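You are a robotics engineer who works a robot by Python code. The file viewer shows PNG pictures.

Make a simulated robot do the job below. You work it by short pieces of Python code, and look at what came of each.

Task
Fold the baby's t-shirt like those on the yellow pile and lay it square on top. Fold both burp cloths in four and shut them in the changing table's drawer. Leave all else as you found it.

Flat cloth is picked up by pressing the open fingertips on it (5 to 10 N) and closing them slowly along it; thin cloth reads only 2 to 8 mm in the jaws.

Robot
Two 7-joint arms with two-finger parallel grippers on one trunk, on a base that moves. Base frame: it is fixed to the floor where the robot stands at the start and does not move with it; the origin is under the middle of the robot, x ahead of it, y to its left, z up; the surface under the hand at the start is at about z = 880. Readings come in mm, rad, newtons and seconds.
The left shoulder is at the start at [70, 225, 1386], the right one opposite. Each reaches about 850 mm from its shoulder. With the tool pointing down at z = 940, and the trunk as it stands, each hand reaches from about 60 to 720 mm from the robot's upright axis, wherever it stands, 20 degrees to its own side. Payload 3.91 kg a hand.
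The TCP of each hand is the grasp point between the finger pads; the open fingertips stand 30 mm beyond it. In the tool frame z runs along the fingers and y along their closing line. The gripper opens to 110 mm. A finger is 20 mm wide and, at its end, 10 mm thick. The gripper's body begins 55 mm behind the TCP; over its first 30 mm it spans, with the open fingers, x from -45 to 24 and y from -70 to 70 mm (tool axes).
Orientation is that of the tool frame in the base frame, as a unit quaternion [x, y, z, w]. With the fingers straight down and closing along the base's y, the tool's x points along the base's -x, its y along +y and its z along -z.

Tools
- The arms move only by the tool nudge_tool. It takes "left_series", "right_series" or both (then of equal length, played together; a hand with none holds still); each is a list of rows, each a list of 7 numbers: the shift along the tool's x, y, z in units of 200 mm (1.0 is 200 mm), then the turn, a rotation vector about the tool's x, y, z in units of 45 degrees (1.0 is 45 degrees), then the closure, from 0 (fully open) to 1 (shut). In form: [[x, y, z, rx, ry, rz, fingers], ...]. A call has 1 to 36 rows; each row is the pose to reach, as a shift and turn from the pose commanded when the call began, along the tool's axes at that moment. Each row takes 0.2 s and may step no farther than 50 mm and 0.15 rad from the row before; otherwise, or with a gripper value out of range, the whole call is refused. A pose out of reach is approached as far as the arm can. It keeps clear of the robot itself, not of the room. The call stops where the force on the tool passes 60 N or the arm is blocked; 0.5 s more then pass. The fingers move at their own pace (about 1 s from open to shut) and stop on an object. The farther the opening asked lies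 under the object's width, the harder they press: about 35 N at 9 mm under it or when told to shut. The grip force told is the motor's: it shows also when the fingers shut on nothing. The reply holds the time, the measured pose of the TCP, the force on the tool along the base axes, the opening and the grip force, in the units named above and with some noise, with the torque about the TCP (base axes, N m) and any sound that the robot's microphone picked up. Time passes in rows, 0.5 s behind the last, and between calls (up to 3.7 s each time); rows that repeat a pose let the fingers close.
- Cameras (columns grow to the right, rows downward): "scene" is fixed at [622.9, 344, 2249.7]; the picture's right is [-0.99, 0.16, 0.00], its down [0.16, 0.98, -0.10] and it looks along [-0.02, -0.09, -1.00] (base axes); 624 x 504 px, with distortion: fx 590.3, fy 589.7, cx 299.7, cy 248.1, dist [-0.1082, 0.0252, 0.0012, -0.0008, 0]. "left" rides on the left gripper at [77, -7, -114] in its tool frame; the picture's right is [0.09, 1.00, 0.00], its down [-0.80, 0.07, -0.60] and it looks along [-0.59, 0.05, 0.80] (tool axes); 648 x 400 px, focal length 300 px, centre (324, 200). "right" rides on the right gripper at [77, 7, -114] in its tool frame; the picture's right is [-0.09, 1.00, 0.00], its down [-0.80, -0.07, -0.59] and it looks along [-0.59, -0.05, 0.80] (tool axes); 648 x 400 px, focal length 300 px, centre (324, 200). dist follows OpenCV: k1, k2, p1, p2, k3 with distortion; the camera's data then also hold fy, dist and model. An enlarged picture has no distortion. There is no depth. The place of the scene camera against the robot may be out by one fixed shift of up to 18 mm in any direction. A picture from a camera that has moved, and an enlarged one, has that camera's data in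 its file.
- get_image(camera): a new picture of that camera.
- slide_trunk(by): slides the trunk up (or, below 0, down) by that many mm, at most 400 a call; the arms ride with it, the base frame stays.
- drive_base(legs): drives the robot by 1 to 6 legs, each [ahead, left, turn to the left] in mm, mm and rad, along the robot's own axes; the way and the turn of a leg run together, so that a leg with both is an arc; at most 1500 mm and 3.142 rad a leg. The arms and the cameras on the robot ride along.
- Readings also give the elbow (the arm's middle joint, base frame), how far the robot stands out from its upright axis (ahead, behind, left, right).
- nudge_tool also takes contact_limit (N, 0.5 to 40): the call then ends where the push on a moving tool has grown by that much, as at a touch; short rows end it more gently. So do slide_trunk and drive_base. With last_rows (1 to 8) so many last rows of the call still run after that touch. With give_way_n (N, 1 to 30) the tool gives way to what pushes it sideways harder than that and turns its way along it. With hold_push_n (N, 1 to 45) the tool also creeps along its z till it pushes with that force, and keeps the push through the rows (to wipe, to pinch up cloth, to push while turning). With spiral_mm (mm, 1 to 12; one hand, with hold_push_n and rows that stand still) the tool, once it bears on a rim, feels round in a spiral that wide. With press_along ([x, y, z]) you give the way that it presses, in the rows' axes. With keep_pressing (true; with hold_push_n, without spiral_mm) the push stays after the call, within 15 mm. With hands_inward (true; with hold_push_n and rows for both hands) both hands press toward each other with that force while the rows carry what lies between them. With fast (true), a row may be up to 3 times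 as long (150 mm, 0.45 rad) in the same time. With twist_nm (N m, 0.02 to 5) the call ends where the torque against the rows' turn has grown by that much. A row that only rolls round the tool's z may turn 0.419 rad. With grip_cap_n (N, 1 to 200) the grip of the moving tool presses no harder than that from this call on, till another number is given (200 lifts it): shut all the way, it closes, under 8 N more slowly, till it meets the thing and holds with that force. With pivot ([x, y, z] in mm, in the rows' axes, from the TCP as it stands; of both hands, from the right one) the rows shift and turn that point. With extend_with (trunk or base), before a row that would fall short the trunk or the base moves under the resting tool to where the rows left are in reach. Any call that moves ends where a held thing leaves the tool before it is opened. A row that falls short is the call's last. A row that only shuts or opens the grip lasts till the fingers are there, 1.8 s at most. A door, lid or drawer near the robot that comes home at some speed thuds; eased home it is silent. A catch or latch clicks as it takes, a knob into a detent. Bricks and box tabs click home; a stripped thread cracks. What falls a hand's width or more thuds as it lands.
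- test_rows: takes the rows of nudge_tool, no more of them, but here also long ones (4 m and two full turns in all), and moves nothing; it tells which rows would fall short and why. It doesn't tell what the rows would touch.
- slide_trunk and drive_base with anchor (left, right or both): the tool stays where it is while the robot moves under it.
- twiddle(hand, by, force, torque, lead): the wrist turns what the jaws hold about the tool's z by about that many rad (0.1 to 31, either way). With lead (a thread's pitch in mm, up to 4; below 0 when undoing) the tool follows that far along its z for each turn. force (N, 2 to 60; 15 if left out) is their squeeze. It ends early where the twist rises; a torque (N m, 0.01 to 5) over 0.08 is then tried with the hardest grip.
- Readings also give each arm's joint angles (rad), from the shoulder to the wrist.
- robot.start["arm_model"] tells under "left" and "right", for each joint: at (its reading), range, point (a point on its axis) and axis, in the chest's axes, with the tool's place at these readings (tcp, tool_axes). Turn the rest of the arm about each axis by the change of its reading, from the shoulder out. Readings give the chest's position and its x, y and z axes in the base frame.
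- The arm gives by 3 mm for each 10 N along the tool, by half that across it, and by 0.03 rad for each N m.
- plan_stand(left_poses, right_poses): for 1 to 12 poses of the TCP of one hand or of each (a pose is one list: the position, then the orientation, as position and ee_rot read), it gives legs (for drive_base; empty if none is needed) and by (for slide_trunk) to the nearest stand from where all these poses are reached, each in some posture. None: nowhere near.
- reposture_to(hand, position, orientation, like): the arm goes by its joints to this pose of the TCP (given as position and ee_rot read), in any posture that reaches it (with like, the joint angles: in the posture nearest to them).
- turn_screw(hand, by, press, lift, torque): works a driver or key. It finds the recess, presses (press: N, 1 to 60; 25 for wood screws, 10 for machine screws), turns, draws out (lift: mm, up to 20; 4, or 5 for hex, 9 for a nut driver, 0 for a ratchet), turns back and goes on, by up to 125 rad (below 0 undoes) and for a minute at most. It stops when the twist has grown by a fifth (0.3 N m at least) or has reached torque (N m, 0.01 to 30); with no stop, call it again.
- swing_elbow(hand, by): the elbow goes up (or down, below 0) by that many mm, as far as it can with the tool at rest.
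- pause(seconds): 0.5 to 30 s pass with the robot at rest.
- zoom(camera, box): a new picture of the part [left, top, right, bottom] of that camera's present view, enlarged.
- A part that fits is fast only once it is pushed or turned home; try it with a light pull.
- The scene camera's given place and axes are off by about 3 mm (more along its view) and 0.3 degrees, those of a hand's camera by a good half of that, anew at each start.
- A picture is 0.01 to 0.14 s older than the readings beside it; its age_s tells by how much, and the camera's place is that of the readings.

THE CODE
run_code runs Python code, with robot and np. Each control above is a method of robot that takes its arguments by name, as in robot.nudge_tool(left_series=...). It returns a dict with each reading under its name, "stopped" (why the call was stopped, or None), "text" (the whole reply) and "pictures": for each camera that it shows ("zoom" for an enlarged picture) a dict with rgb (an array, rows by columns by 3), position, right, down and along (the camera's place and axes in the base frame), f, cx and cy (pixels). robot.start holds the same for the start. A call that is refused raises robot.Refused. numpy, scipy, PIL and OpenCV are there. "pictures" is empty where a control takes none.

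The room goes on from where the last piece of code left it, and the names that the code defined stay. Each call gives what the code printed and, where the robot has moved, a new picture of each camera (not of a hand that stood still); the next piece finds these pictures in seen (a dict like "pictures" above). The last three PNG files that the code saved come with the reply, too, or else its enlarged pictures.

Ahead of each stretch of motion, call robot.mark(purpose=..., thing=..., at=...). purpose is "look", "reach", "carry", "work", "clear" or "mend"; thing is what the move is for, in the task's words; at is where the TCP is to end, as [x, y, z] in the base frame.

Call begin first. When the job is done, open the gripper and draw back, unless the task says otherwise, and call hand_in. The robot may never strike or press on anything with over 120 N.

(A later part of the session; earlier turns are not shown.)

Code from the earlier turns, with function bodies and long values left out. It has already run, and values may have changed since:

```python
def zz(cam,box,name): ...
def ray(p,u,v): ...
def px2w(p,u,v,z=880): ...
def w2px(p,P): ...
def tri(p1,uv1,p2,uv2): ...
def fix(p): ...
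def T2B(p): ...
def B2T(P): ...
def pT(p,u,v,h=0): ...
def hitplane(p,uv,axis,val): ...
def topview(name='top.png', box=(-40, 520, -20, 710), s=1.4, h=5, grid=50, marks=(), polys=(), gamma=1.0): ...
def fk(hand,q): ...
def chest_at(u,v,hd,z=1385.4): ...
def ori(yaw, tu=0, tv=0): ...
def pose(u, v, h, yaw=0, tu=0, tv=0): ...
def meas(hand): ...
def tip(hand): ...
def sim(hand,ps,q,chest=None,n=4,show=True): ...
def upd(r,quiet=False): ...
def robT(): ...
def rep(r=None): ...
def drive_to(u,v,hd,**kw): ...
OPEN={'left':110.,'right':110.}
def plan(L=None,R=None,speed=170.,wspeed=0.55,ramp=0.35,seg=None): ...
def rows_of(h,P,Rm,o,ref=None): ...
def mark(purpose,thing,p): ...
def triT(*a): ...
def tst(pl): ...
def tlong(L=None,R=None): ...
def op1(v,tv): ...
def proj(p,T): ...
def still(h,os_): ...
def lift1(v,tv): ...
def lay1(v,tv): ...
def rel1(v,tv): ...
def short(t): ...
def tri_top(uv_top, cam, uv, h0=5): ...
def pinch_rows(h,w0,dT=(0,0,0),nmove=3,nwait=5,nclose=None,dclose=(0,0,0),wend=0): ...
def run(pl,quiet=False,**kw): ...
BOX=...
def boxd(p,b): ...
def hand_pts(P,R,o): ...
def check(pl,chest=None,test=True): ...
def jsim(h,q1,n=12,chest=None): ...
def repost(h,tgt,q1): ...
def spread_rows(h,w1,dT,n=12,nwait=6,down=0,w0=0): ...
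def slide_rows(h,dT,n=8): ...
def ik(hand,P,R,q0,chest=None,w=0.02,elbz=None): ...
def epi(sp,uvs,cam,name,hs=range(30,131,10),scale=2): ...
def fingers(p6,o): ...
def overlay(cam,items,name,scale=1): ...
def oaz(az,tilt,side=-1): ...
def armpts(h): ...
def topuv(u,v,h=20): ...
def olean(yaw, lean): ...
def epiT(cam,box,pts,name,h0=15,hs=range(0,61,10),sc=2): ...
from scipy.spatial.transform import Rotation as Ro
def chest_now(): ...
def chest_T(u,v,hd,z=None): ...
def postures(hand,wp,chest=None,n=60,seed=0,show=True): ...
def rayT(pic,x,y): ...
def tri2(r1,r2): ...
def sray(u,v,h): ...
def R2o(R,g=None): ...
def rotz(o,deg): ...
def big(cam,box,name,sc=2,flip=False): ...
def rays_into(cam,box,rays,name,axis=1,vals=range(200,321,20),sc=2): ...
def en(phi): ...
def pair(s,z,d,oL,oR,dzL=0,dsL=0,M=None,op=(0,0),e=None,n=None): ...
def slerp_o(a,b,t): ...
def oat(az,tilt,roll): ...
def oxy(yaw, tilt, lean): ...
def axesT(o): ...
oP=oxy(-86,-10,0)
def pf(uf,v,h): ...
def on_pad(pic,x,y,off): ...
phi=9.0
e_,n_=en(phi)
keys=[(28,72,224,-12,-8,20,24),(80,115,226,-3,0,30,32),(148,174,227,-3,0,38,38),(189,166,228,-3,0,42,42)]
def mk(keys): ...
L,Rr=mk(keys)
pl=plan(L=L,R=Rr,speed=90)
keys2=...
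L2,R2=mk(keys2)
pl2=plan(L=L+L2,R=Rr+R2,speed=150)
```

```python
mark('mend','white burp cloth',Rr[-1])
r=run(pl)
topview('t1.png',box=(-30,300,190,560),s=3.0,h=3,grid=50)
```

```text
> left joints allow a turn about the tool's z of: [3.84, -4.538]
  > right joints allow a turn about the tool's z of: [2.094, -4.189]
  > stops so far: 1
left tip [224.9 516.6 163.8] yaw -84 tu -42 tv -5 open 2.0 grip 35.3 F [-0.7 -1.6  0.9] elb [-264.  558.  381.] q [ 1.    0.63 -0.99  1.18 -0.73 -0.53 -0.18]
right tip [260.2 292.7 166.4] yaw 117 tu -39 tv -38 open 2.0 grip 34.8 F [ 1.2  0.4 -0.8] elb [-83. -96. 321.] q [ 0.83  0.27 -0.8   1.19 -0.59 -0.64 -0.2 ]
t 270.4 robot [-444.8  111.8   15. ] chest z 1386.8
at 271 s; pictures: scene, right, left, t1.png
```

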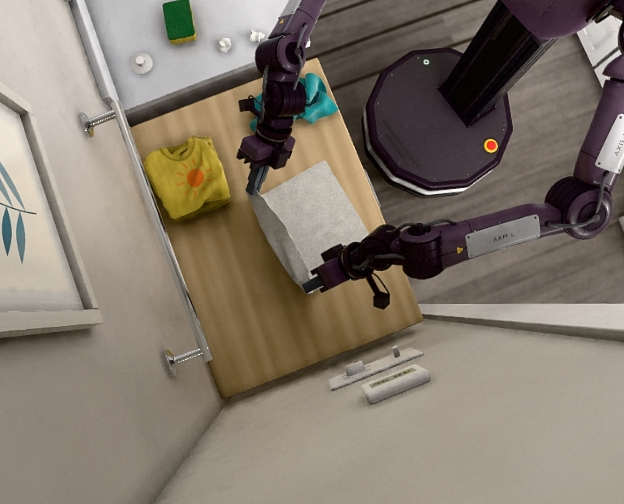

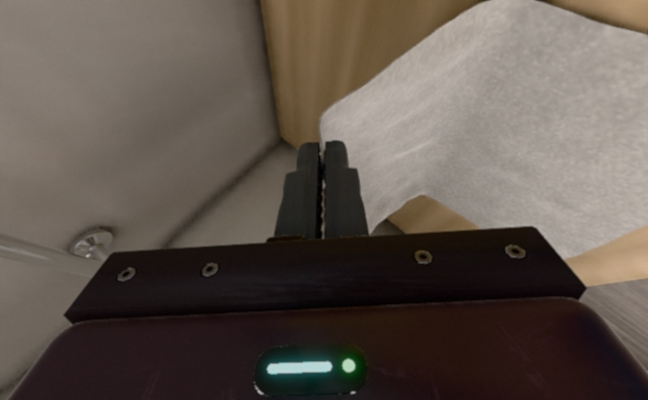

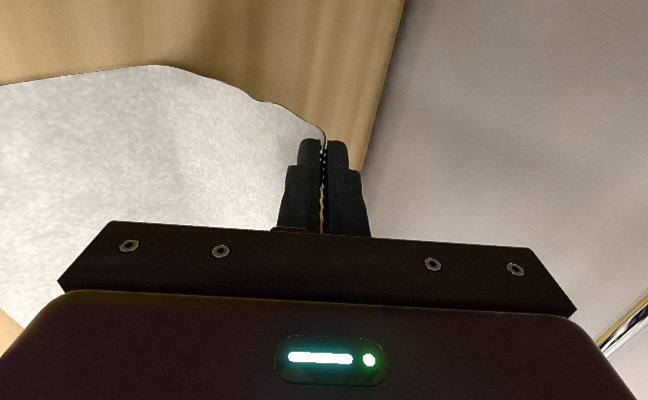

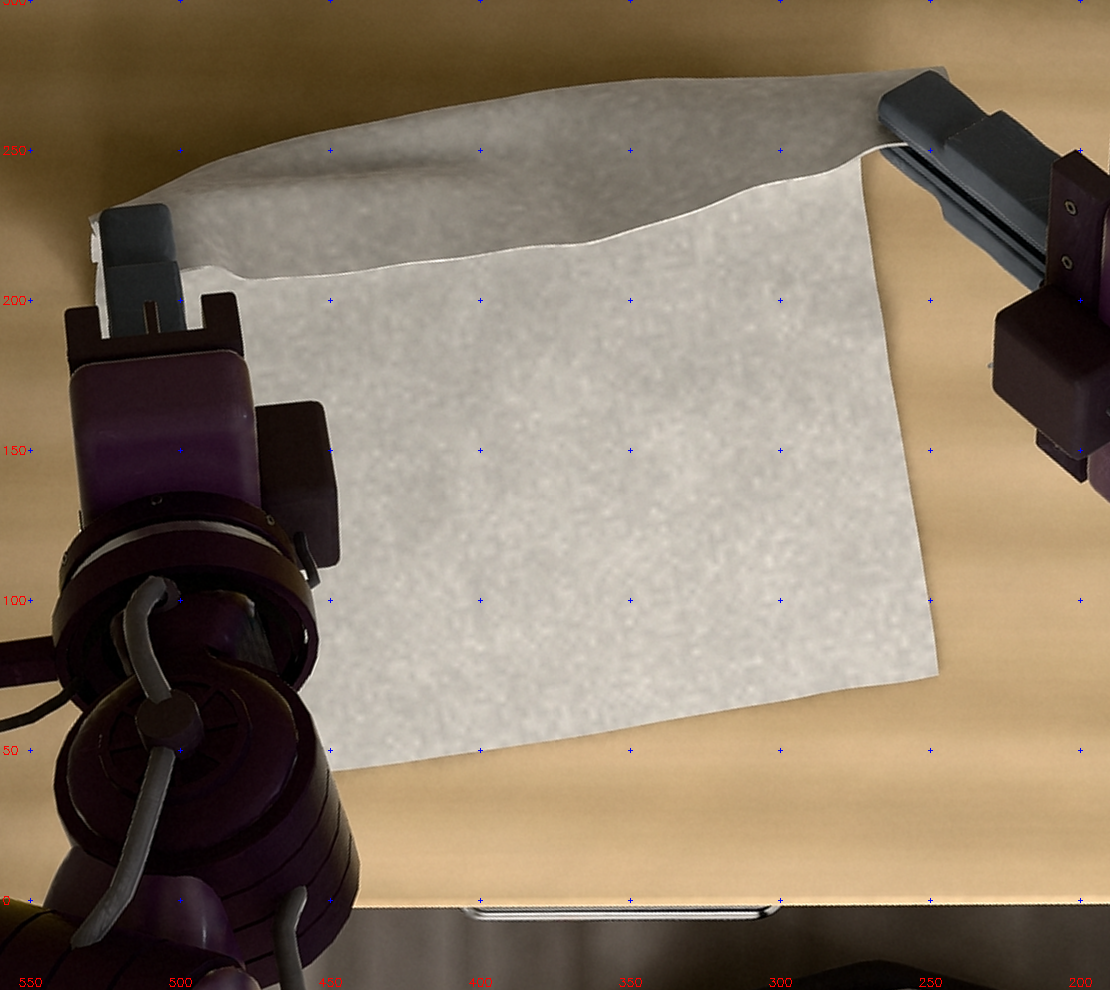

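```python
keys2=[(168,146,229,-1,0,43,43),(120,120,231,-1,0,44,44),(70,72,232,-1,0,45,45),(34,36,233,-1,0,45,45),(17,17,233,-2,-1,45,45)]
L2,R2=mk(keys2)
pl=plan(L=L2,R=R2,speed=85)
if check(pl):
    mark('mend','white burp cloth',R2[-1])
    r=run(pl)
    topview('t1.png',box=(-30,300,190,560),s=3.0,h=6,grid=50)
```

```text
left 16 rows; err [0. 0.] table 82 {} end elbow [-390.  598.  349.] q [ 0.52  0.95 -1.19  1.61 -0.09 -0.53 -0.27]
right 16 rows; err [0. 0.] table 23 {} end elbow [-164. -171.  260.] q [ 0.43  0.46 -1.16  1.52  0.05 -0.62 -0.36]
between arms (178, 'hand', 'hand', 0)
every row is in reach
  > left joints allow a turn about the tool's z of: [3.491, -4.712]
  > right joints allow a turn about the tool's z of: [2.443, -4.014]
  > stops so far: 1
left tip [ 53.3 492.6  14.8] yaw -84 tu -45 tv -6 open 2.0 grip 35.0 F [-0.1 -1.6  0.9] elb [-394.  597.  350.] q [ 0.53  0.95 -1.2   1.61 -0.08 -0.54 -0.27]
right tip [ 89.5 264.3  17.8] yaw 117 tu -41 tv -39 open 2.0 grip 35.2 F [-0.1  1.5 -1.3] elb [-170. -171.  260.] q [ 0.42  0.46 -1.15  1.52  0.04 -0.62 -0.37]
t 274.4 robot [-444.8  111.8   15. ] chest z 1387.5
at 274 s; pictures: scene, right, left, t1.png
```

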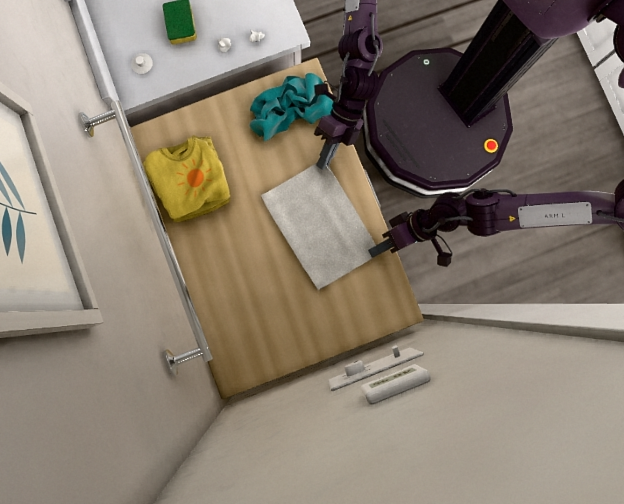

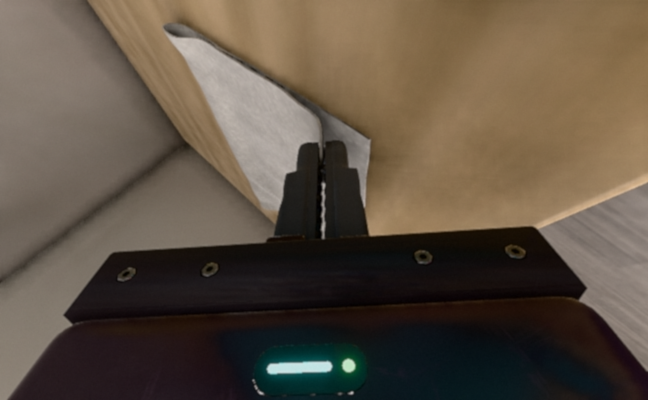

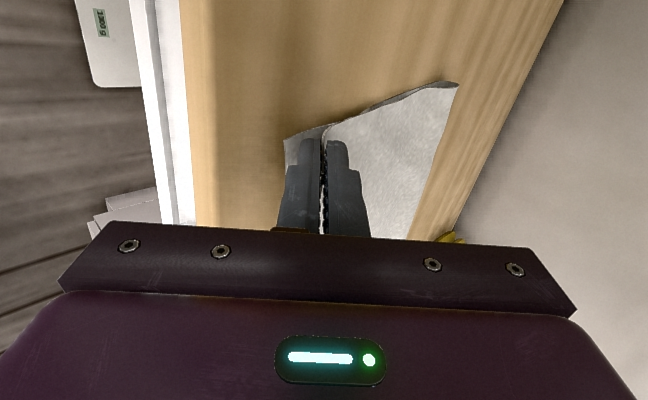

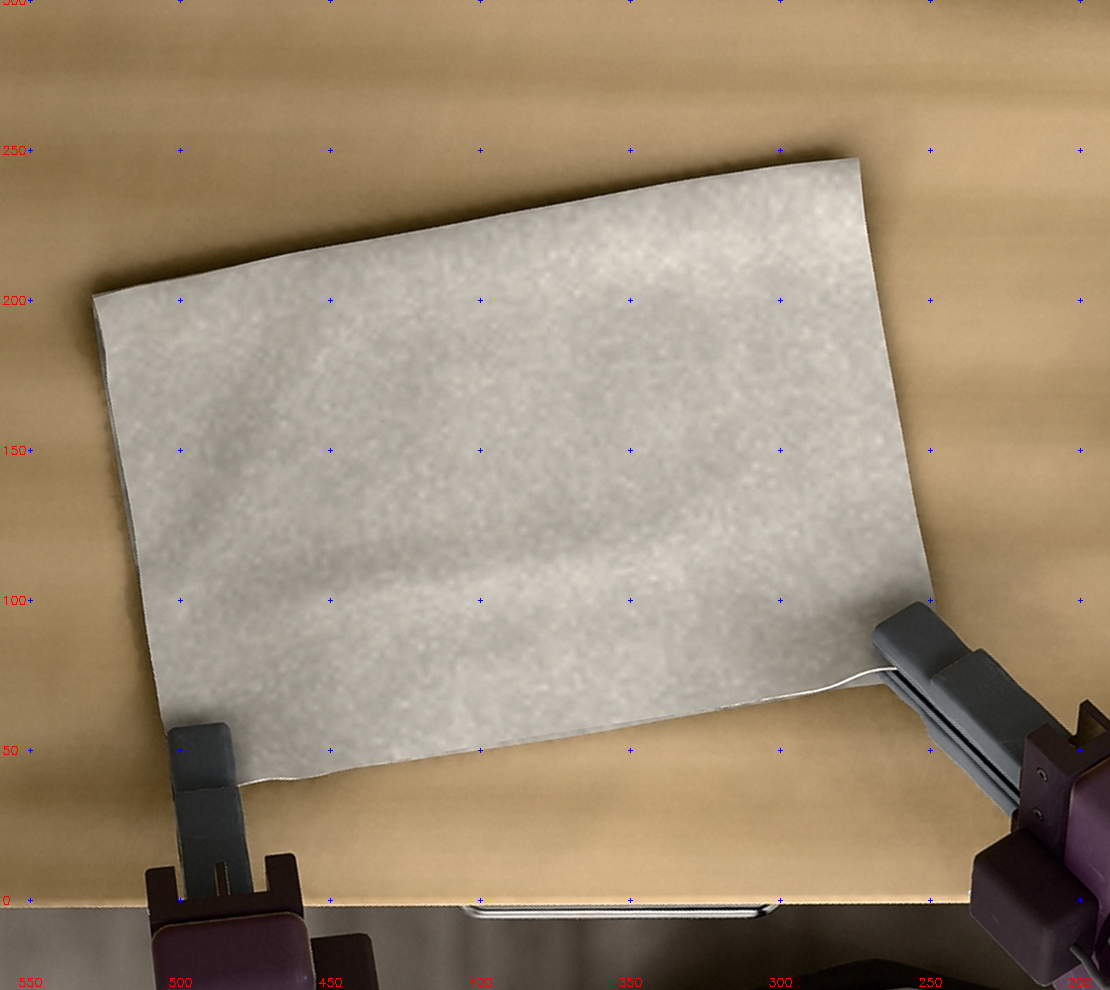

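```python
oL=oxy(-84,-45,0); oR=oxy(99,45,-25)
L=[(52,492.5,17)+oL+(9,),(40,490.5,19)+oL+(13,),(-25,470,40)+oxy(-86,-52,0)+(26,)]
Rr=[(88.5,264,19.5)+oR+(9,),(77,258,22)+oR+(13,),(45,240,70)+oxy(99,38,-25)+(26,)]
pl=plan(L=L,R=Rr,seg=[0.6,0.5,0.8])
if check(pl):
    mark('clear','white burp cloth',Rr[-1])
    r=run(pl)
    topview('t1.png',box=(-60,280,190,560),s=3.0,h=4,grid=50)
```

```text
left 12 rows; err [0. 0.] table 89 {} end elbow [-445.  616.  380.] q [ 0.36  1.15 -1.3   1.88  0.31 -0.51 -0.43]
right 12 rows; err [0. 0.] table 24 {} end elbow [-180. -208.  268.] q [ 0.36  0.57 -1.01  1.82 -0.22 -0.82 -0.19]
between arms (182, 'hand', 'hand', 0)
every row is in reach
  > left joints allow a turn about the tool's z of: [2.793, -4.538]
  > right joints allow a turn about the tool's z of: [2.443, -4.189]
  > stops so far: 1
left tip [-25.  470.6  40.3] yaw -86 tu -52 tv -5 open 25.8 grip 0.0 F [ 0.1 -0.6 -0.4] elb [-447.  618.  382.] q [ 0.38  1.16 -1.32  1.89  0.31 -0.52 -0.43]
right tip [ 45.  239.7  69.8] yaw 115 tu -34 tv -35 open 25.5 grip 0.1 F [ 0.3  0.1 -0.9] elb [-179. -210.  271.] q [ 0.37  0.59 -1.03  1.83 -0.22 -0.82 -0.18]
t 277.3 robot [-444.8  111.8   15. ] chest z 1386.6
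at 277 s; pictures: scene, right, left, t1.png
```

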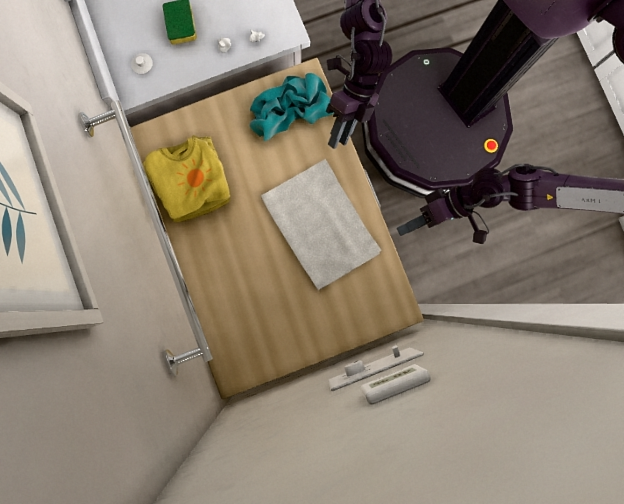

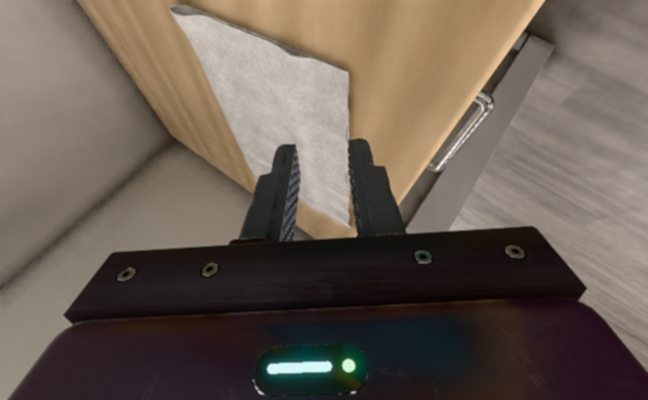

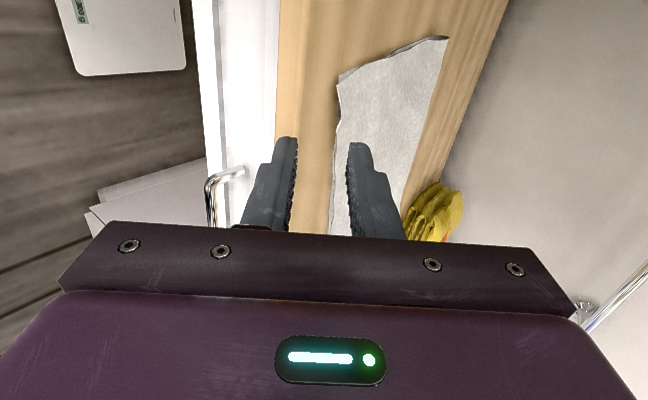

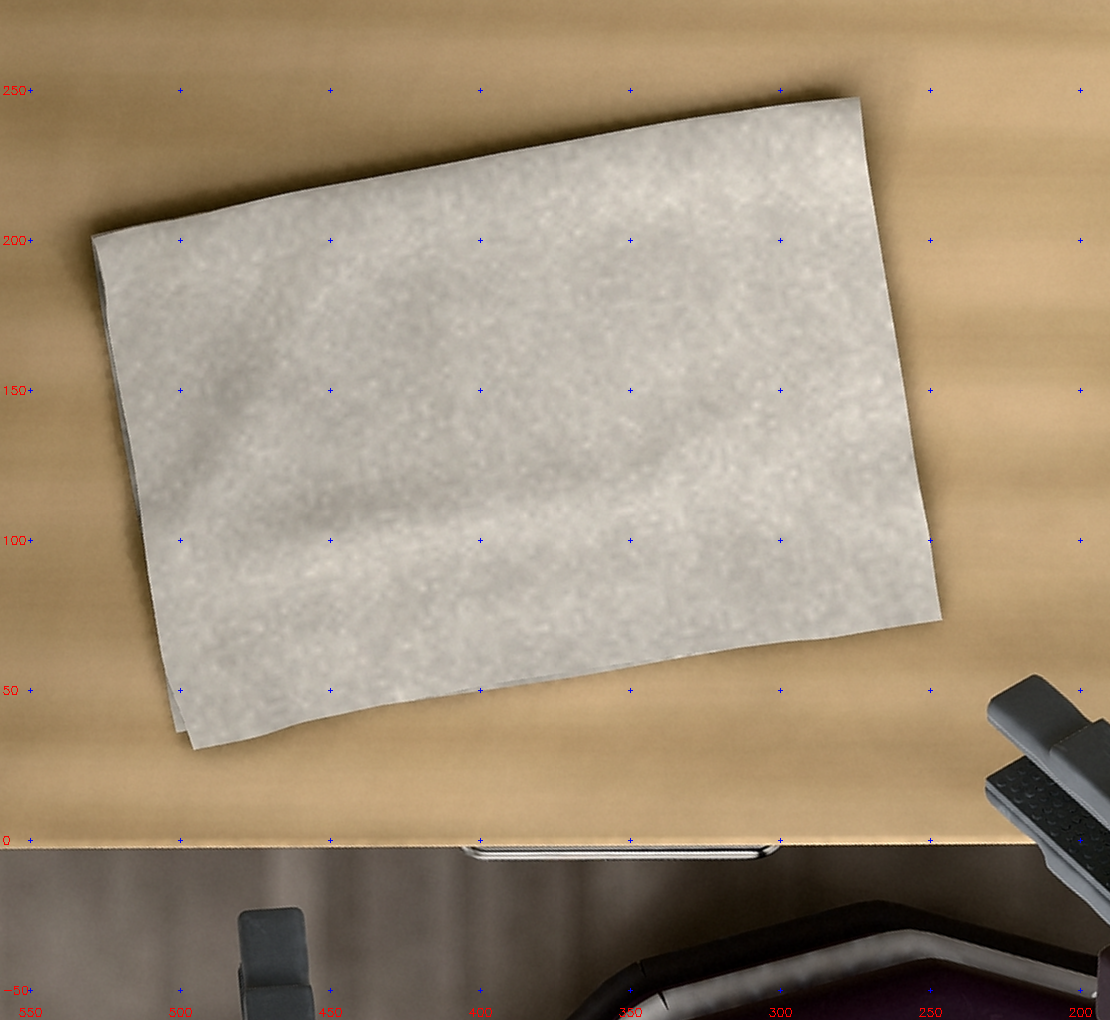

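```python
zl=big('left',[130,0,330,235],'l.png')
zr=big('right',[390,20,570,240],'r.png')
for u,h in ((-18,-78),(-22,-78),(-18,-70)):
    print(u,h,[np.round((np.ravel(w2px(z,T2B(np.array([u,v,h]))))[:2]+.5)*2) for z in (zl,zr) for v in (300,385)])
```

```text
-18 -78 [array([614., 891.]), array([594., 659.]), array([691., 345.]), array([544., 528.])]
-22 -78 [array([602., 898.]), array([580., 665.]), array([707., 354.]), array([556., 535.])]
-18 -70 [array([630., 905.]), array([613., 672.]), array([677., 367.]), array([533., 546.])]
at 277 s; pictures: l.png, r.png
```

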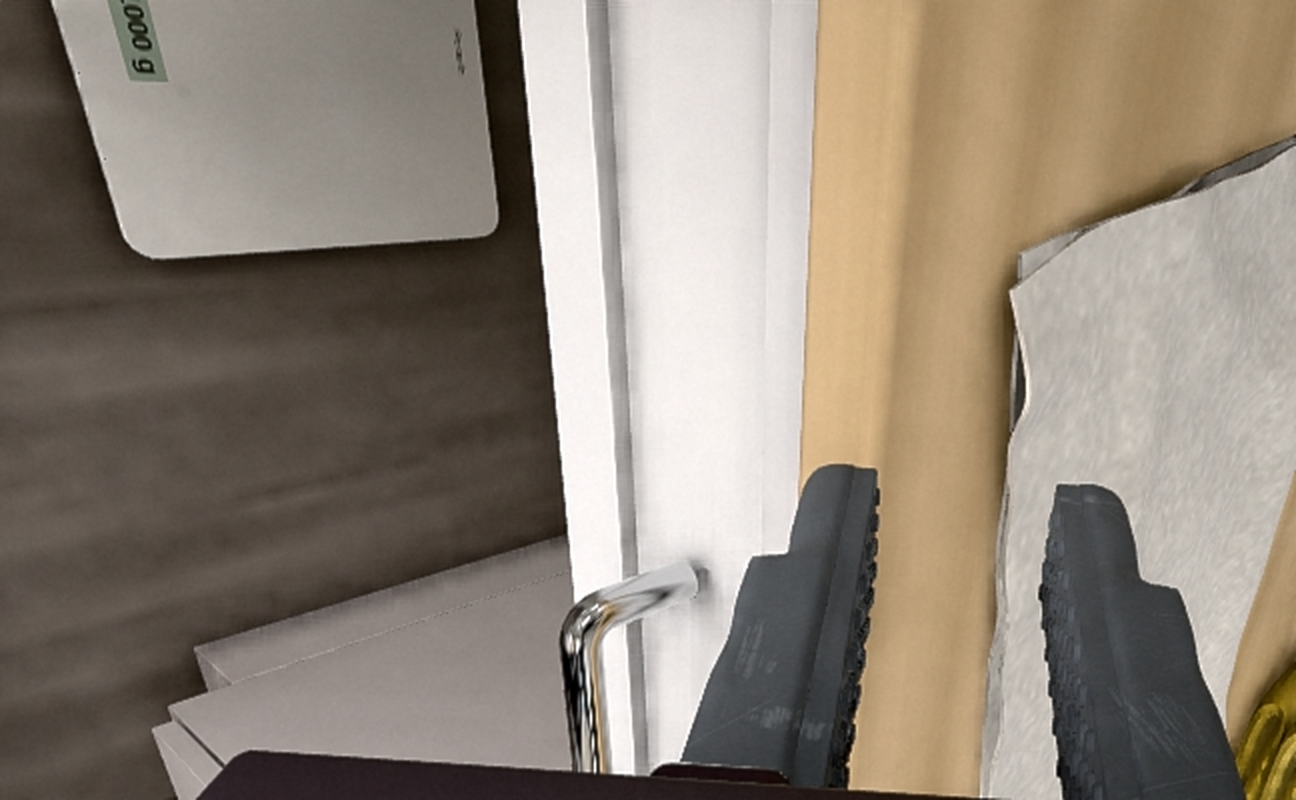

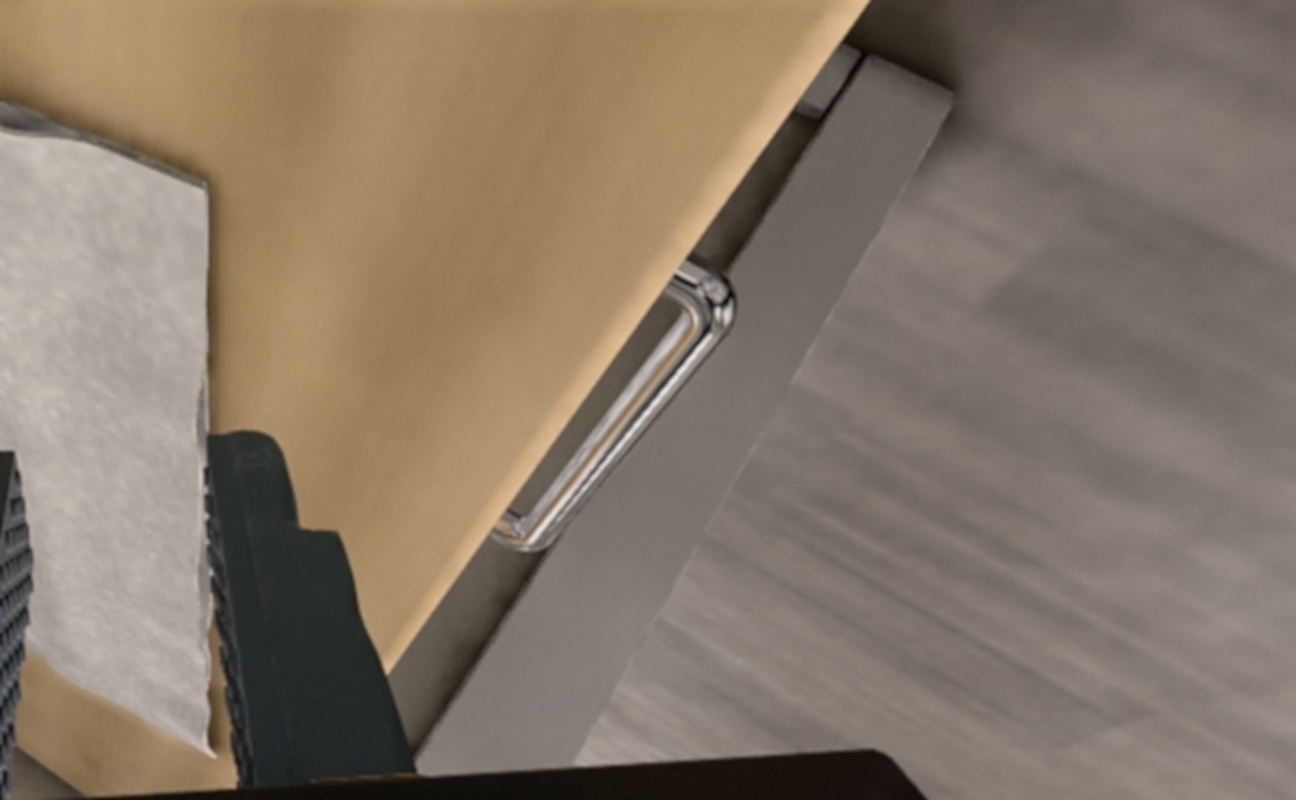

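```python
oH=oxy(-90,-58,0); print(axesT(oH))
L=[(-52,405,-10)+oxy(-88,-56,0)+(32,),(-46,346,-60)+oH+(32,),(-6.4,342,-85.5)+oH+(32,)]
pl=plan(L=L,speed=130); ok=check(pl)
pl2=plan(L=L+[(-256,342,-85.5)+oH+(32,)],speed=130); check(pl2)
```

```text
[array([0., 1., 0.]), array([0.53, 0.  , 0.85]), array([ 0.85,  0.  , -0.53])]
left 10 rows; err [0. 0.] table 1000000000 {} end elbow [-396.  510.  259.] q [ 0.29  0.59 -1.45  1.34  0.64 -0.33 -0.66]
between arms (133, 'hand', 'hand', 9)
every row is in reach
left 21 rows; err [0. 0.] table 1000000000 {} end elbow [-507.  531.  285.] q [-0.11  0.79 -1.65  1.52  1.16 -0.13 -0.79]
between arms (133, 'hand', 'hand', 9)
every row is in reach
at 277 s; pictures: scene
```

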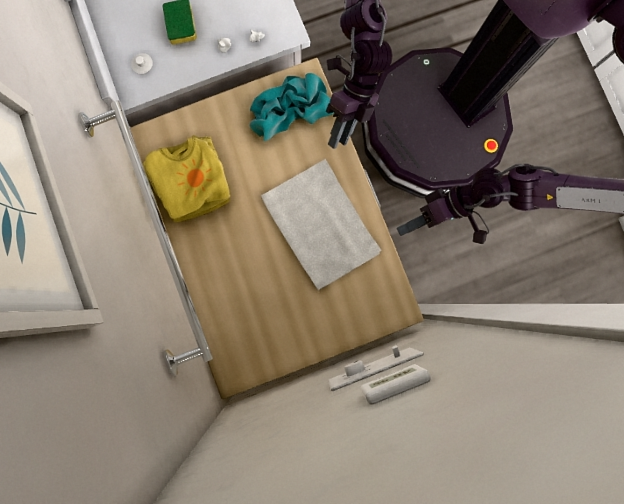

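```python
pl=plan(L=L,speed=130)
mark('reach',"changing table's drawer",L[-1])
r=run(pl)
zl=big('left',[220,50,430,230],'l.png')
```

```text
> left joints allow a turn about the tool's z of: [3.142, -4.712]
  > stops so far: 1
left tip [ -5.8 342.  -86.1] yaw -90 tu -58 tv -0 open 32.8 grip 0.1 F [-0.2 -2.4 -0.3] elb [-398.  510.  259.] q [ 0.28  0.59 -1.46  1.34  0.65 -0.34 -0.66]
right tip [ 45.2 238.9  70.1] yaw 115 tu -34 tv -35 open 25.5 grip 0.1 F [ 0.6  0.4 -0.6] elb [-179. -210.  270.] q [ 0.37  0.59 -1.02  1.83 -0.22 -0.82 -0.18]
t 280.4 robot [-444.8  111.8   15. ] chest z 1386.3
at 280 s; pictures: scene, left, l.png
```

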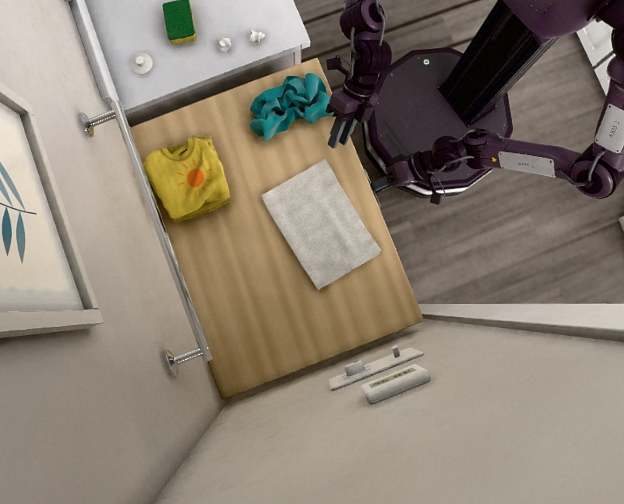

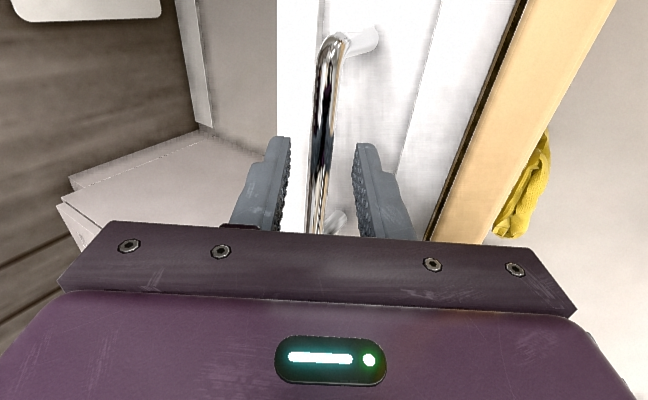

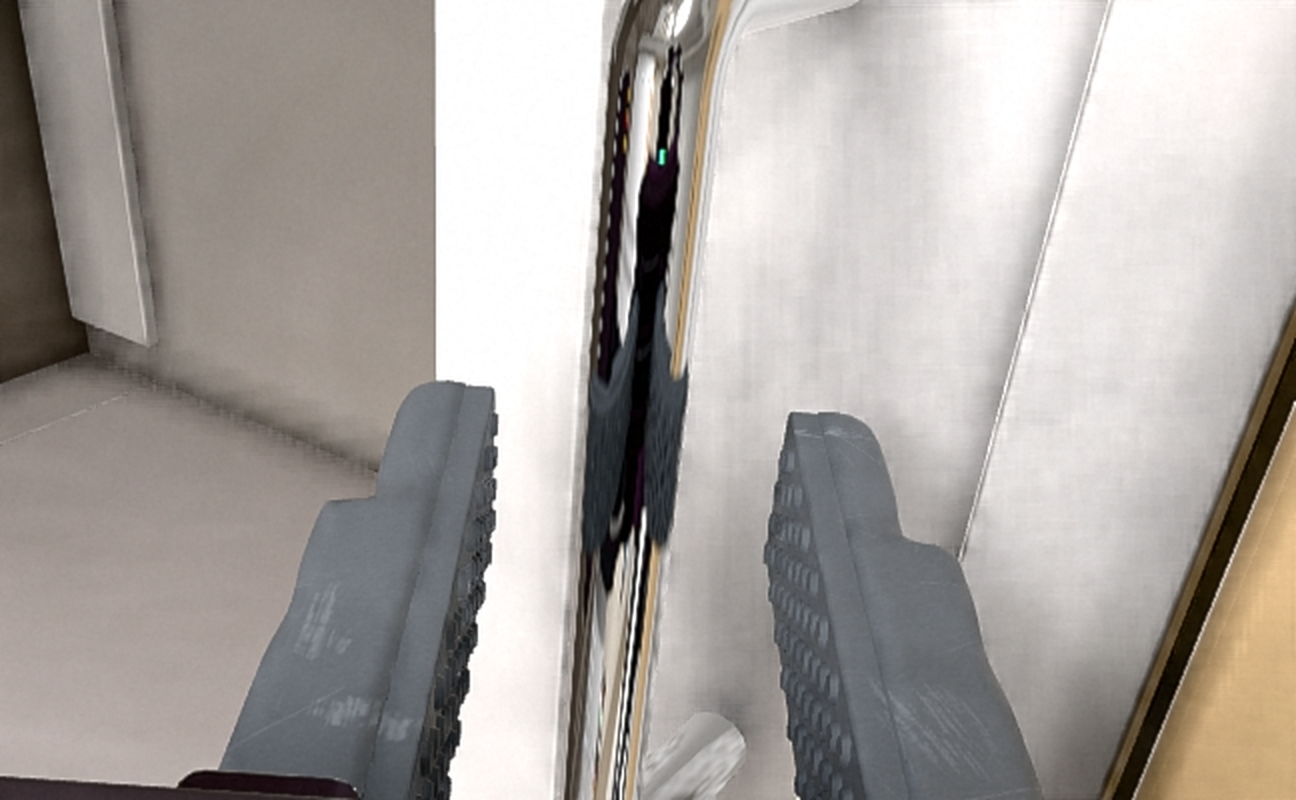

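```python
mark('work',"changing table's drawer",(-246,342,-85.5)+oH+(0,))
r=robot.nudge_tool(left_series=[[0,0,0,0,0,0,1.0]]); upd(r,True); OPEN['left']=0
print(r['left_gripper_width'],r['left_force'])
L=[(-26,342,-85.7)+oH+(0,)]
pl=plan(L=L,speed=40)
r=run(pl,contact_limit=25)
print(r['stopped'])
if r['stopped'] is None and r['left_gripper_width']>5:
    L=[(-246,342,-85.7)+oH+(0,)]
    pl=plan(L=L,speed=110)
    r=run(pl,give_way_n=10)
    print(r['stopped'],r['text'][:600])
topview('t1.png',box=(-300,280,0,700),s=1.7,h=-110,grid=50)
```

```text
10.6 [-0.7, -2.1, 0.5]
  > left joints allow a turn about the tool's z of: [2.967, -4.712]
  > stops so far: 1
left tip [-23.9 341.7 -86.2] yaw -90 tu -58 tv -0 open 10.6 grip 34.6 F [ 2.4 -1.4 -1.3] elb [-408.  513.  261.] q [ 0.25  0.61 -1.47  1.38  0.69 -0.33 -0.68]
right tip [ 45.5 239.1  70.1] yaw 115 tu -34 tv -35 open 25.5 grip 0.2 F [-0.1  1.  -0.5] elb [-179. -210.  270.] q [ 0.37  0.59 -1.03  1.83 -0.22 -0.82 -0.18]
t 282.9 robot [-444.7  111.8   15. ] chest z 1386.3
None
  > left joints allow a turn about the tool's z of: [2.269, -4.887]
  > stops so far: 1
left tip [-246.4  341.   -86. ] yaw -90 tu -58 tv 0 open 10.6 grip 34.9 F [ 3.6 -7.1 -1.6] elb [-512.  529.  285.] q [-0.13  0.79 -1.6   1.53  1.12 -0.12 -0.8 ]
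right tip [ 45.3 238.8  70.1] yaw 115 tu -34 tv -35 open 25.5 grip 0.1 F [-0.1  0.9 -0.6] elb [-179. -210.  270.] q [ 0.37  0.58 -1.02  1.83 -0.22 -0.82 -0.17]
t 285.7 robot [-444.8  111.7   15. ] chest z 1386.3
None clock: 285.7
left_position: [142.9, 52.4, 807.8]
left_ee_rot: [0.553, 0.676, 0.375, 0.31]
left_force: [4.9, -6.3, -1.6]
left_torque: [-0.05, 0.33, 0.36]
left_gripper_width: 10.6
left_gripper_force: 34.9
left_joint angles: [-0.131, 0.787, -1.597, 1.529, 1.124, -0.117, -0.799]
left_elbow: [-130.0, 189.0, 1163.0]
right_position: [462.7, -2.9, 969.5]
right_ee_rot: [0.797, -0.47, 0.015, -0.378]
right_force: [-0.3, 0.9, -0.6]
right_torque: [0.05, 0.1, -0.17]
right_gripper_width: 25.5
right_gripper_force: 0.1
right_joint angles: [0.368, 0.585, -1.025, 1.829, -0.223, -0.819, -0.173]
right_elbow: [343.
at 286 s; pictures: scene, left, t1.png
```

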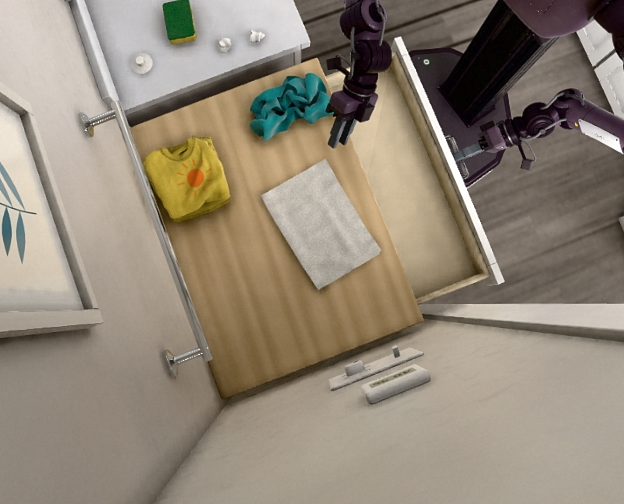

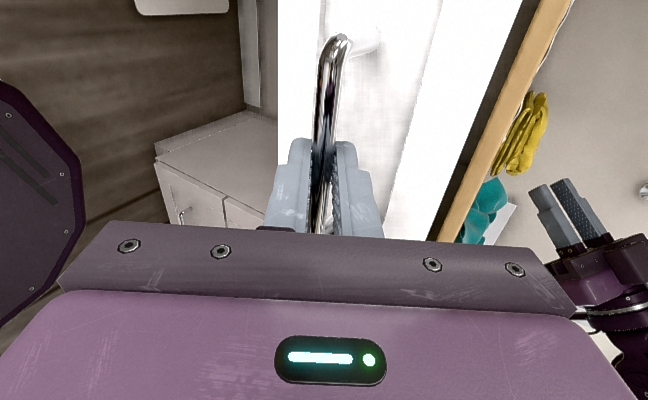

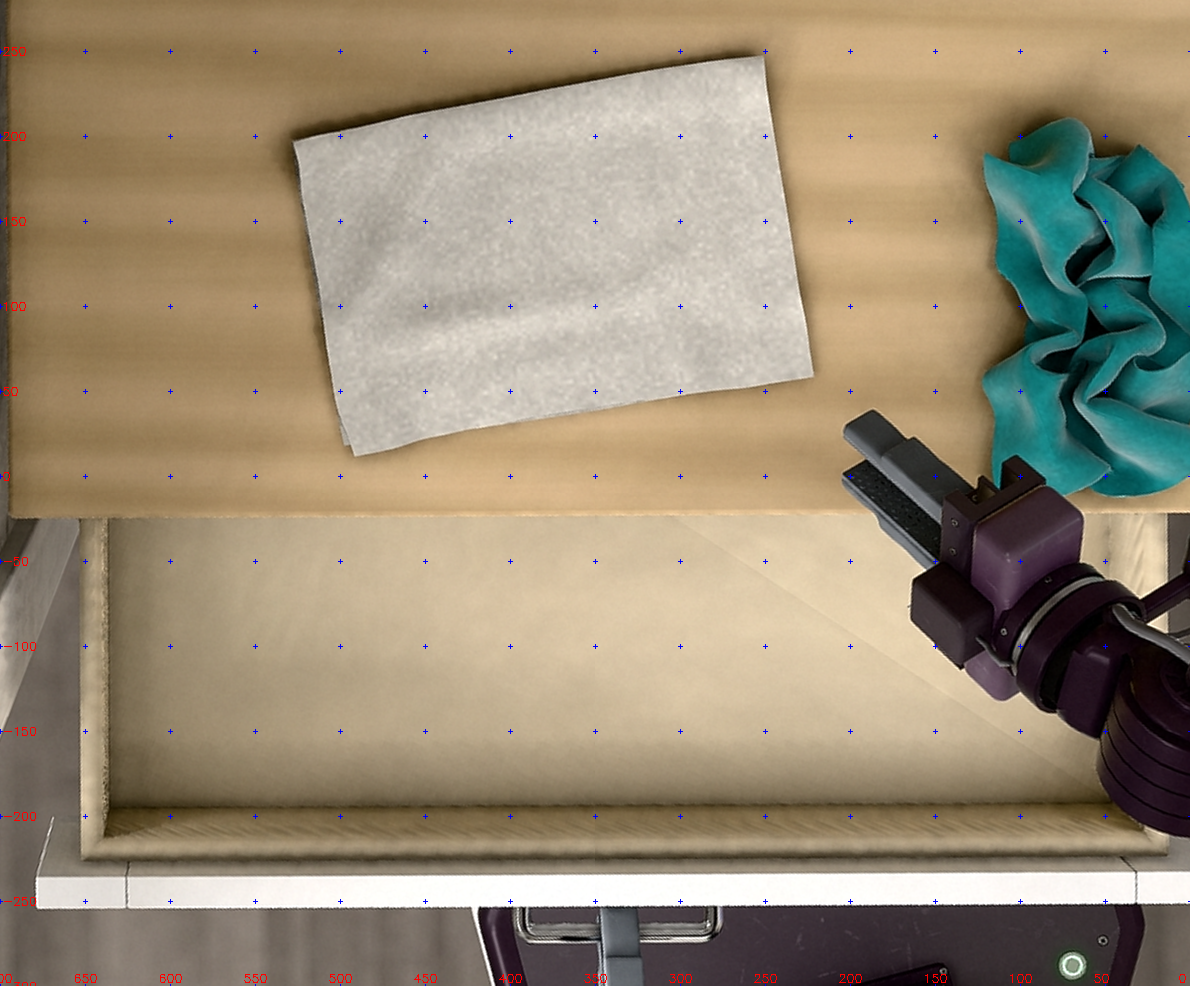

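```python
L=[(-291,340.6,-85.8)+oH+(0,)]
pl=plan(L=L,speed=40)
if check(pl):
    mark('work',"changing table's drawer",L[-1])
    r=run(pl,contact_limit=10)
    print(r['stopped'])
```

```text
left 8 rows; err [0. 0.] table 1000000000 {} end elbow [-527.  524.  289.] q [-0.21  0.79 -1.62  1.5   1.2  -0.07 -0.79]
between arms (279, 'hand', 'hand', 0)
every row is in reach
  > left joints allow a turn about the tool's z of: [2.269, -4.887]
  > stops so far: 1
left tip [-290.4  340.9  -86. ] yaw -90 tu -58 tv 1 open 10.6 grip 34.7 F [ 4.  -7.  -2.4] elb [-529.  526.  289.] q [-0.21  0.79 -1.62  1.51  1.2  -0.06 -0.8 ]
right tip [ 45.3 239.   70.1] yaw 115 tu -34 tv -35 open 25.5 grip 0.0 F [-0.1  0.9 -0.6] elb [-179. -210.  270.] q [ 0.37  0.58 -1.02  1.83 -0.22 -0.82 -0.17]
t 288.0 robot [-444.8  111.8   15. ] chest z 1386.3
None
at 288 s; pictures: scene, left
```

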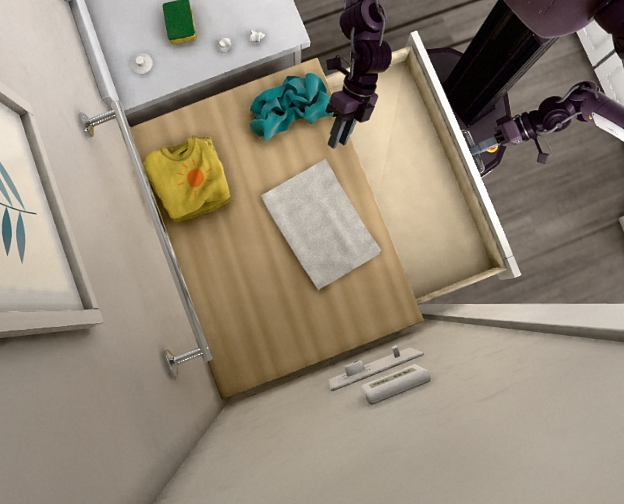

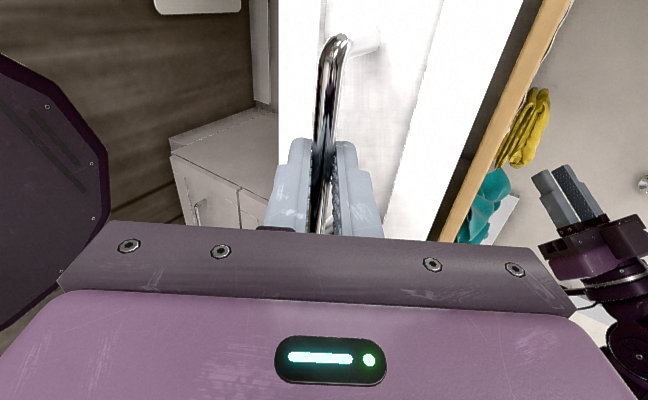

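```python
BOX['drawerfront']=((-270,10,-130),(-236,672,-25))
BOX['handle']=((-311,285,-84),(-268,398,-70))
def chestS(u,v,hd,z=1386.3):
    C,CR=chest_now(); u0,v0,h0=robT()
    Rz=Ro.from_euler('z',hd-h0,degrees=True).as_matrix()
    b0=T2B(np.array([u0,v0,0.])); b1=T2B(np.array([u,v,0.]))
    C1=b1+Rz@(C-b0); C1[2]=z
    return C1,Rz@CR
print(axesT(oxy(9.5,0,-14)),axesT(oxy(189.5,0,-8)))
S2=chestS(-350,245,20)
for hand,wp in (('right',(207,398,0)+oxy(189.5,0,-6)),('left',(70,375,0)+oxy(9.5,0,-14)),('right',(-55,530,-85)+oxy(180,0,-6)),('left',(-195,530,-85)+oxy(0,0,-14))):
    print(hand,np.round(wp)); oo=postures(hand,wp,chest=S2,n=14)
```

```text
[array([-0.96, -0.16, -0.24]), array([-0.17,  0.99, -0.  ]), array([ 0.24,  0.04, -0.97])] [array([ 0.98,  0.16, -0.14]), array([ 0.17, -0.99, -0.  ]), array([-0.14, -0.02, -0.99])]
right [207. 398.   0. 190.   6.   1.]
[ 0.67 -0.19 -0.19  0.73 -0.38 -1.51 -2.31] elb [-38. 177. 290.] margin 0.22 camOK
[ 1.02 -0.14 -0.54  0.22 -1.04 -1.06 -1.6 ] elb [ 23. 193. 369.] margin 0.18 camOK
[ 0.65 -0.27 -0.22  0.74  0.35 -1.52 -2.97] elb [-54. 197. 291.] margin 0.03 camOK
[ 1.05 -0.16 -0.58  0.16 -1.05 -1.   -1.59] elb [ 25. 198. 377.] margin 0.13 camOK
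[ 1.31 -0.24 -2.48  0.41 -0.95  0.69 -0.43] elb [ 26. 226. 418.] margin 0.09 camOK
[ 1.31 -0.24 -2.47  0.41 -0.95  0.69 -0.43] elb [ 25. 226. 418.] margin 0.09 camOK
left [ 70. 375.   0.  10. -14.  -2.]
[ 0.43  0.18 -0.87  1.48 -1.11 -1.25  1.78] elb [-243.  560.  243.] margin 0.36 camOK
[ 0.5   0.2  -0.96  1.46 -1.17 -1.18  1.91] elb [-228.  572.  254.] margin 0.30 camOK
[ 1.23  0.19 -1.9   1.49 -1.02 -0.52  2.64] elb [-107.  608.  402.] margin 0.36 camOK
right [-55. 530. -85. 180.   6.  -0.]
left [-195.  530.  -85.   -0.  -14.   -0.]
[-0.8   0.12  0.03  1.97 -0.29 -0.91 -0.02] elb [-558.  446.  287.] margin 0.35 camOK
[ 2.66  2.21  2.54  1.98 -0.23 -0.79  0.9 ] elb [-505.  673.  335.] margin 0.03 camOK
[ 2.66  2.21  2.54  1.98 -0.23 -0.79  0.9 ] elb [-505.  673.  335.] margin 0.03 camOK
[-0.42  0.97 -0.69  1.98 -0.23 -0.78  0.95] elb [-494.  684.  339.] margin 0.54 camOK
[-0.42  0.98 -0.69  1.98 -0.22 -0.78  0.96] elb [-494.  685.  340.] margin 0.54 camOK
[ 2.85  2.1   2.29  1.98 -0.2  -0.77  1.05] elb [-474.  703.  348.] margin 0.12 camOK
[ 2.94  2.07  2.19  1.98 -0.19 -0.77  1.1 ] elb [-463.  711.  353.] margin 0.03 camOK
[ 0.14  1.14 -1.35  1.98 -0.16 -0.75  1.26] elb [-423.  734.  367.] margin 0.54 camOK
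[ 1.06  0.96 -2.43  1.98 -0.03 -0.73  1.71] elb [-295.  754.  407.] margin 0.13 camOK
at 288 s; pictures: none, as the robot has not moved
```

```python
S2=chestS(-335,245,34)
for hand,wp in (('right',(207,398,0)+oxy(189.5,0,-5)),('right',(207,398,150)+oxy(189.5,0,-5)),('left',(70,375,0)+oxy(9.5,0,-15)),('left',(70,375,150)+oxy(9.5,0,-15)),('right',(-50,500,-85)+oxy(180,0,-5)),('right',(-50,400,50)+oxy(180,0,-5)),('left',(-190,500,-85)+oxy(0,0,-15)),('left',(-190,400,50)+oxy(0,0,-15))):
    print(hand,np.round(wp)); oo=postures(hand,wp,chest=S2,n=12,show=False)
    for q,e,m in sorted(oo,key=lambda t:t[1][2])[::3]: print('   ',np.round(q,2),np.round(e),round(m,2),'' if (abs(q[6])>=0.75 or q[5]>=-1.42) else 'CAM')
```

```text
right [207. 398.   0. 190.   5.   1.]
    [ 0.35 -0.06 -0.03  1.23 -0.12 -1.66 -2.55] [-57. 179. 234.] 0.34 
    [ 0.95  0.36 -1.08  0.88 -1.41 -0.52 -0.81] [101. 153. 349.] 0.06 
right [207. 398. 150. 190.   5.   1.]
    [ 1.52  0.53 -1.71  1.31 -1.44  0.08 -0.37] [151. 132. 491.] 0.03 
left [ 70. 375.   0.  10. -15.  -2.]
    [ 0.39  0.01 -0.97  1.4  -0.79 -1.31  1.34] [-288.  526.  235.] 0.41 
left [ 70. 375. 150.  10. -15.  -2.]
    [ 0.27 -0.09 -0.93  1.78  0.16 -1.79  0.36] [-297.  484.  226.] 0.22 CAM
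right [-50. 500. -85. 180.   5.  -0.]
    [ 0.13 -0.13 -0.6   1.21 -0.32 -1.42 -1.62] [-130.  166.  217.] 0.27 
    [ 0.52 -0.01 -0.98  1.   -1.15 -1.01 -0.55] [-27. 199. 253.] 0.32 
    [ 1.22 -0.14 -2.26  1.12 -0.83  0.02  0.38] [ 47. 295. 395.] 0.26 
right [-50. 400.  50. 180.   5.  -0.]
    [ 0.04  0.2  -0.9   1.91  0.85 -1.89 -2.47] [-103.   73.  212.] 0.12 
left [-190.  500.  -85.   -0.  -15.   -0.]
    [-0.63  0.32 -0.32  1.93 -0.16 -0.96  0.01] [-576.  457.  267.] 0.52 
    [ 2.86  2.38  2.37  1.93 -0.27 -0.9   0.68] [-549.  606.  288.] 0.11 
    [ 0.21  0.93 -1.34  1.93 -0.28 -0.84  1.1 ] [-488.  684.  318.] 0.59 
left [-190.  400.   50.   -0.  -15.   -0.]
    [-0.03  0.69 -1.    2.31 -1.05 -1.35  1.62] [-493.  619.  266.] 0.21 
    [ 1.42  0.18 -2.31  2.31 -1.   -0.86  2.97] [-176.  664.  452.] 0.03
at 288 s; pictures: none, as the robot has not moved
```

```python
def rel_to_now(wp,stand):
    u0,v0,h0=robT(); u1,v1,h1=stand; a=np.radians(h0-h1)
    d=np.array([wp[0]-u1,wp[1]-v1]); p=np.array([u0,v0])+np.array([[np.cos(a),-np.sin(a)],[np.sin(a),np.cos(a)]])@d
    return (p[0],p[1],wp[2])+rotz(wp[3:6],h0-h1)+tuple(wp[6:])
ST=(-335,215,40)
oF=oxy(189.5,0,-5); oN=oxy(9.5,0,-15)
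hovF=rel_to_now((208,392,80)+oxy(189.5,-10,-3)+(34,),ST); hovN=rel_to_now((52,372,78)+oxy(9.5,0,-20)+(34,),ST)
print(np.round(hovF),np.round(hovN),axesT(oxy(189.5,-10,-3)))
tr=tip('right'); print(tr)
```

```text
[122.  42.  80. 164.   6.   9.  34.] [-28.  90.  78. -16. -19.   5.  34.] [array([ 0.99,  0.16, -0.05]), array([ 0.16, -0.97,  0.17]), array([-0.02, -0.18, -0.98])]
[ 45.28 239.02  70.09]
at 288 s; pictures: none, as the robot has not moved
```

```python
hovF=rel_to_now((205,385,75)+oxy(189.5,14,0)+(34,),ST); hovN=rel_to_now((50,372,72)+oxy(9.5,0,-22)+(34,),ST)
r0=(45.3,239,70.1)+oxy(99,38,-25)+(26,)
L=[(-290.5,341,-86)+oH+(26,),(-325,340,-62)+oH+(30,),(-310,315,25)+oxy(-80,-52,0)+(34,),(-175,215,75)+slerp_o(oxy(-80,-52,0),hovN[3:6],.5)+(34,),hovN]
Rr=[r0,(52,222,78)+slerp_o(r0[3:6],hovF[3:6],.1)+(27,),(80,150,88)+slerp_o(r0[3:6],hovF[3:6],.45)+(30,),(110,70,82)+slerp_o(r0[3:6],hovF[3:6],.88)+(34,),hovF]
pl=plan(L=L,R=Rr,seg=[0.5,0.5,0.8,1.4,1.5]); print(check(pl))
```

```text
left 26 rows; err [0.1 0.1] table 1000000000 {'handle': (64, 'hand', 2)} end elbow [-381.  271.  221.] q [ 0.07 -0.22 -1.01  1.6   1.21 -1.32 -0.76]
right 26 rows; err [0. 0.] table 114 {} end elbow [ -83. -249.  402.] q [ 1.03  0.85 -1.26  1.51 -1.2  -0.23 -0.53]
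between arms (98, 'hand', 'hand', 25)
left hand would fall short: row 19, 20, 21, 22, 23, 24, 25, 26 (row 19: the arm would meet the robot's body; short by 25.0 mm and 0.087 rad
False
at 288 s; pictures: scene
```

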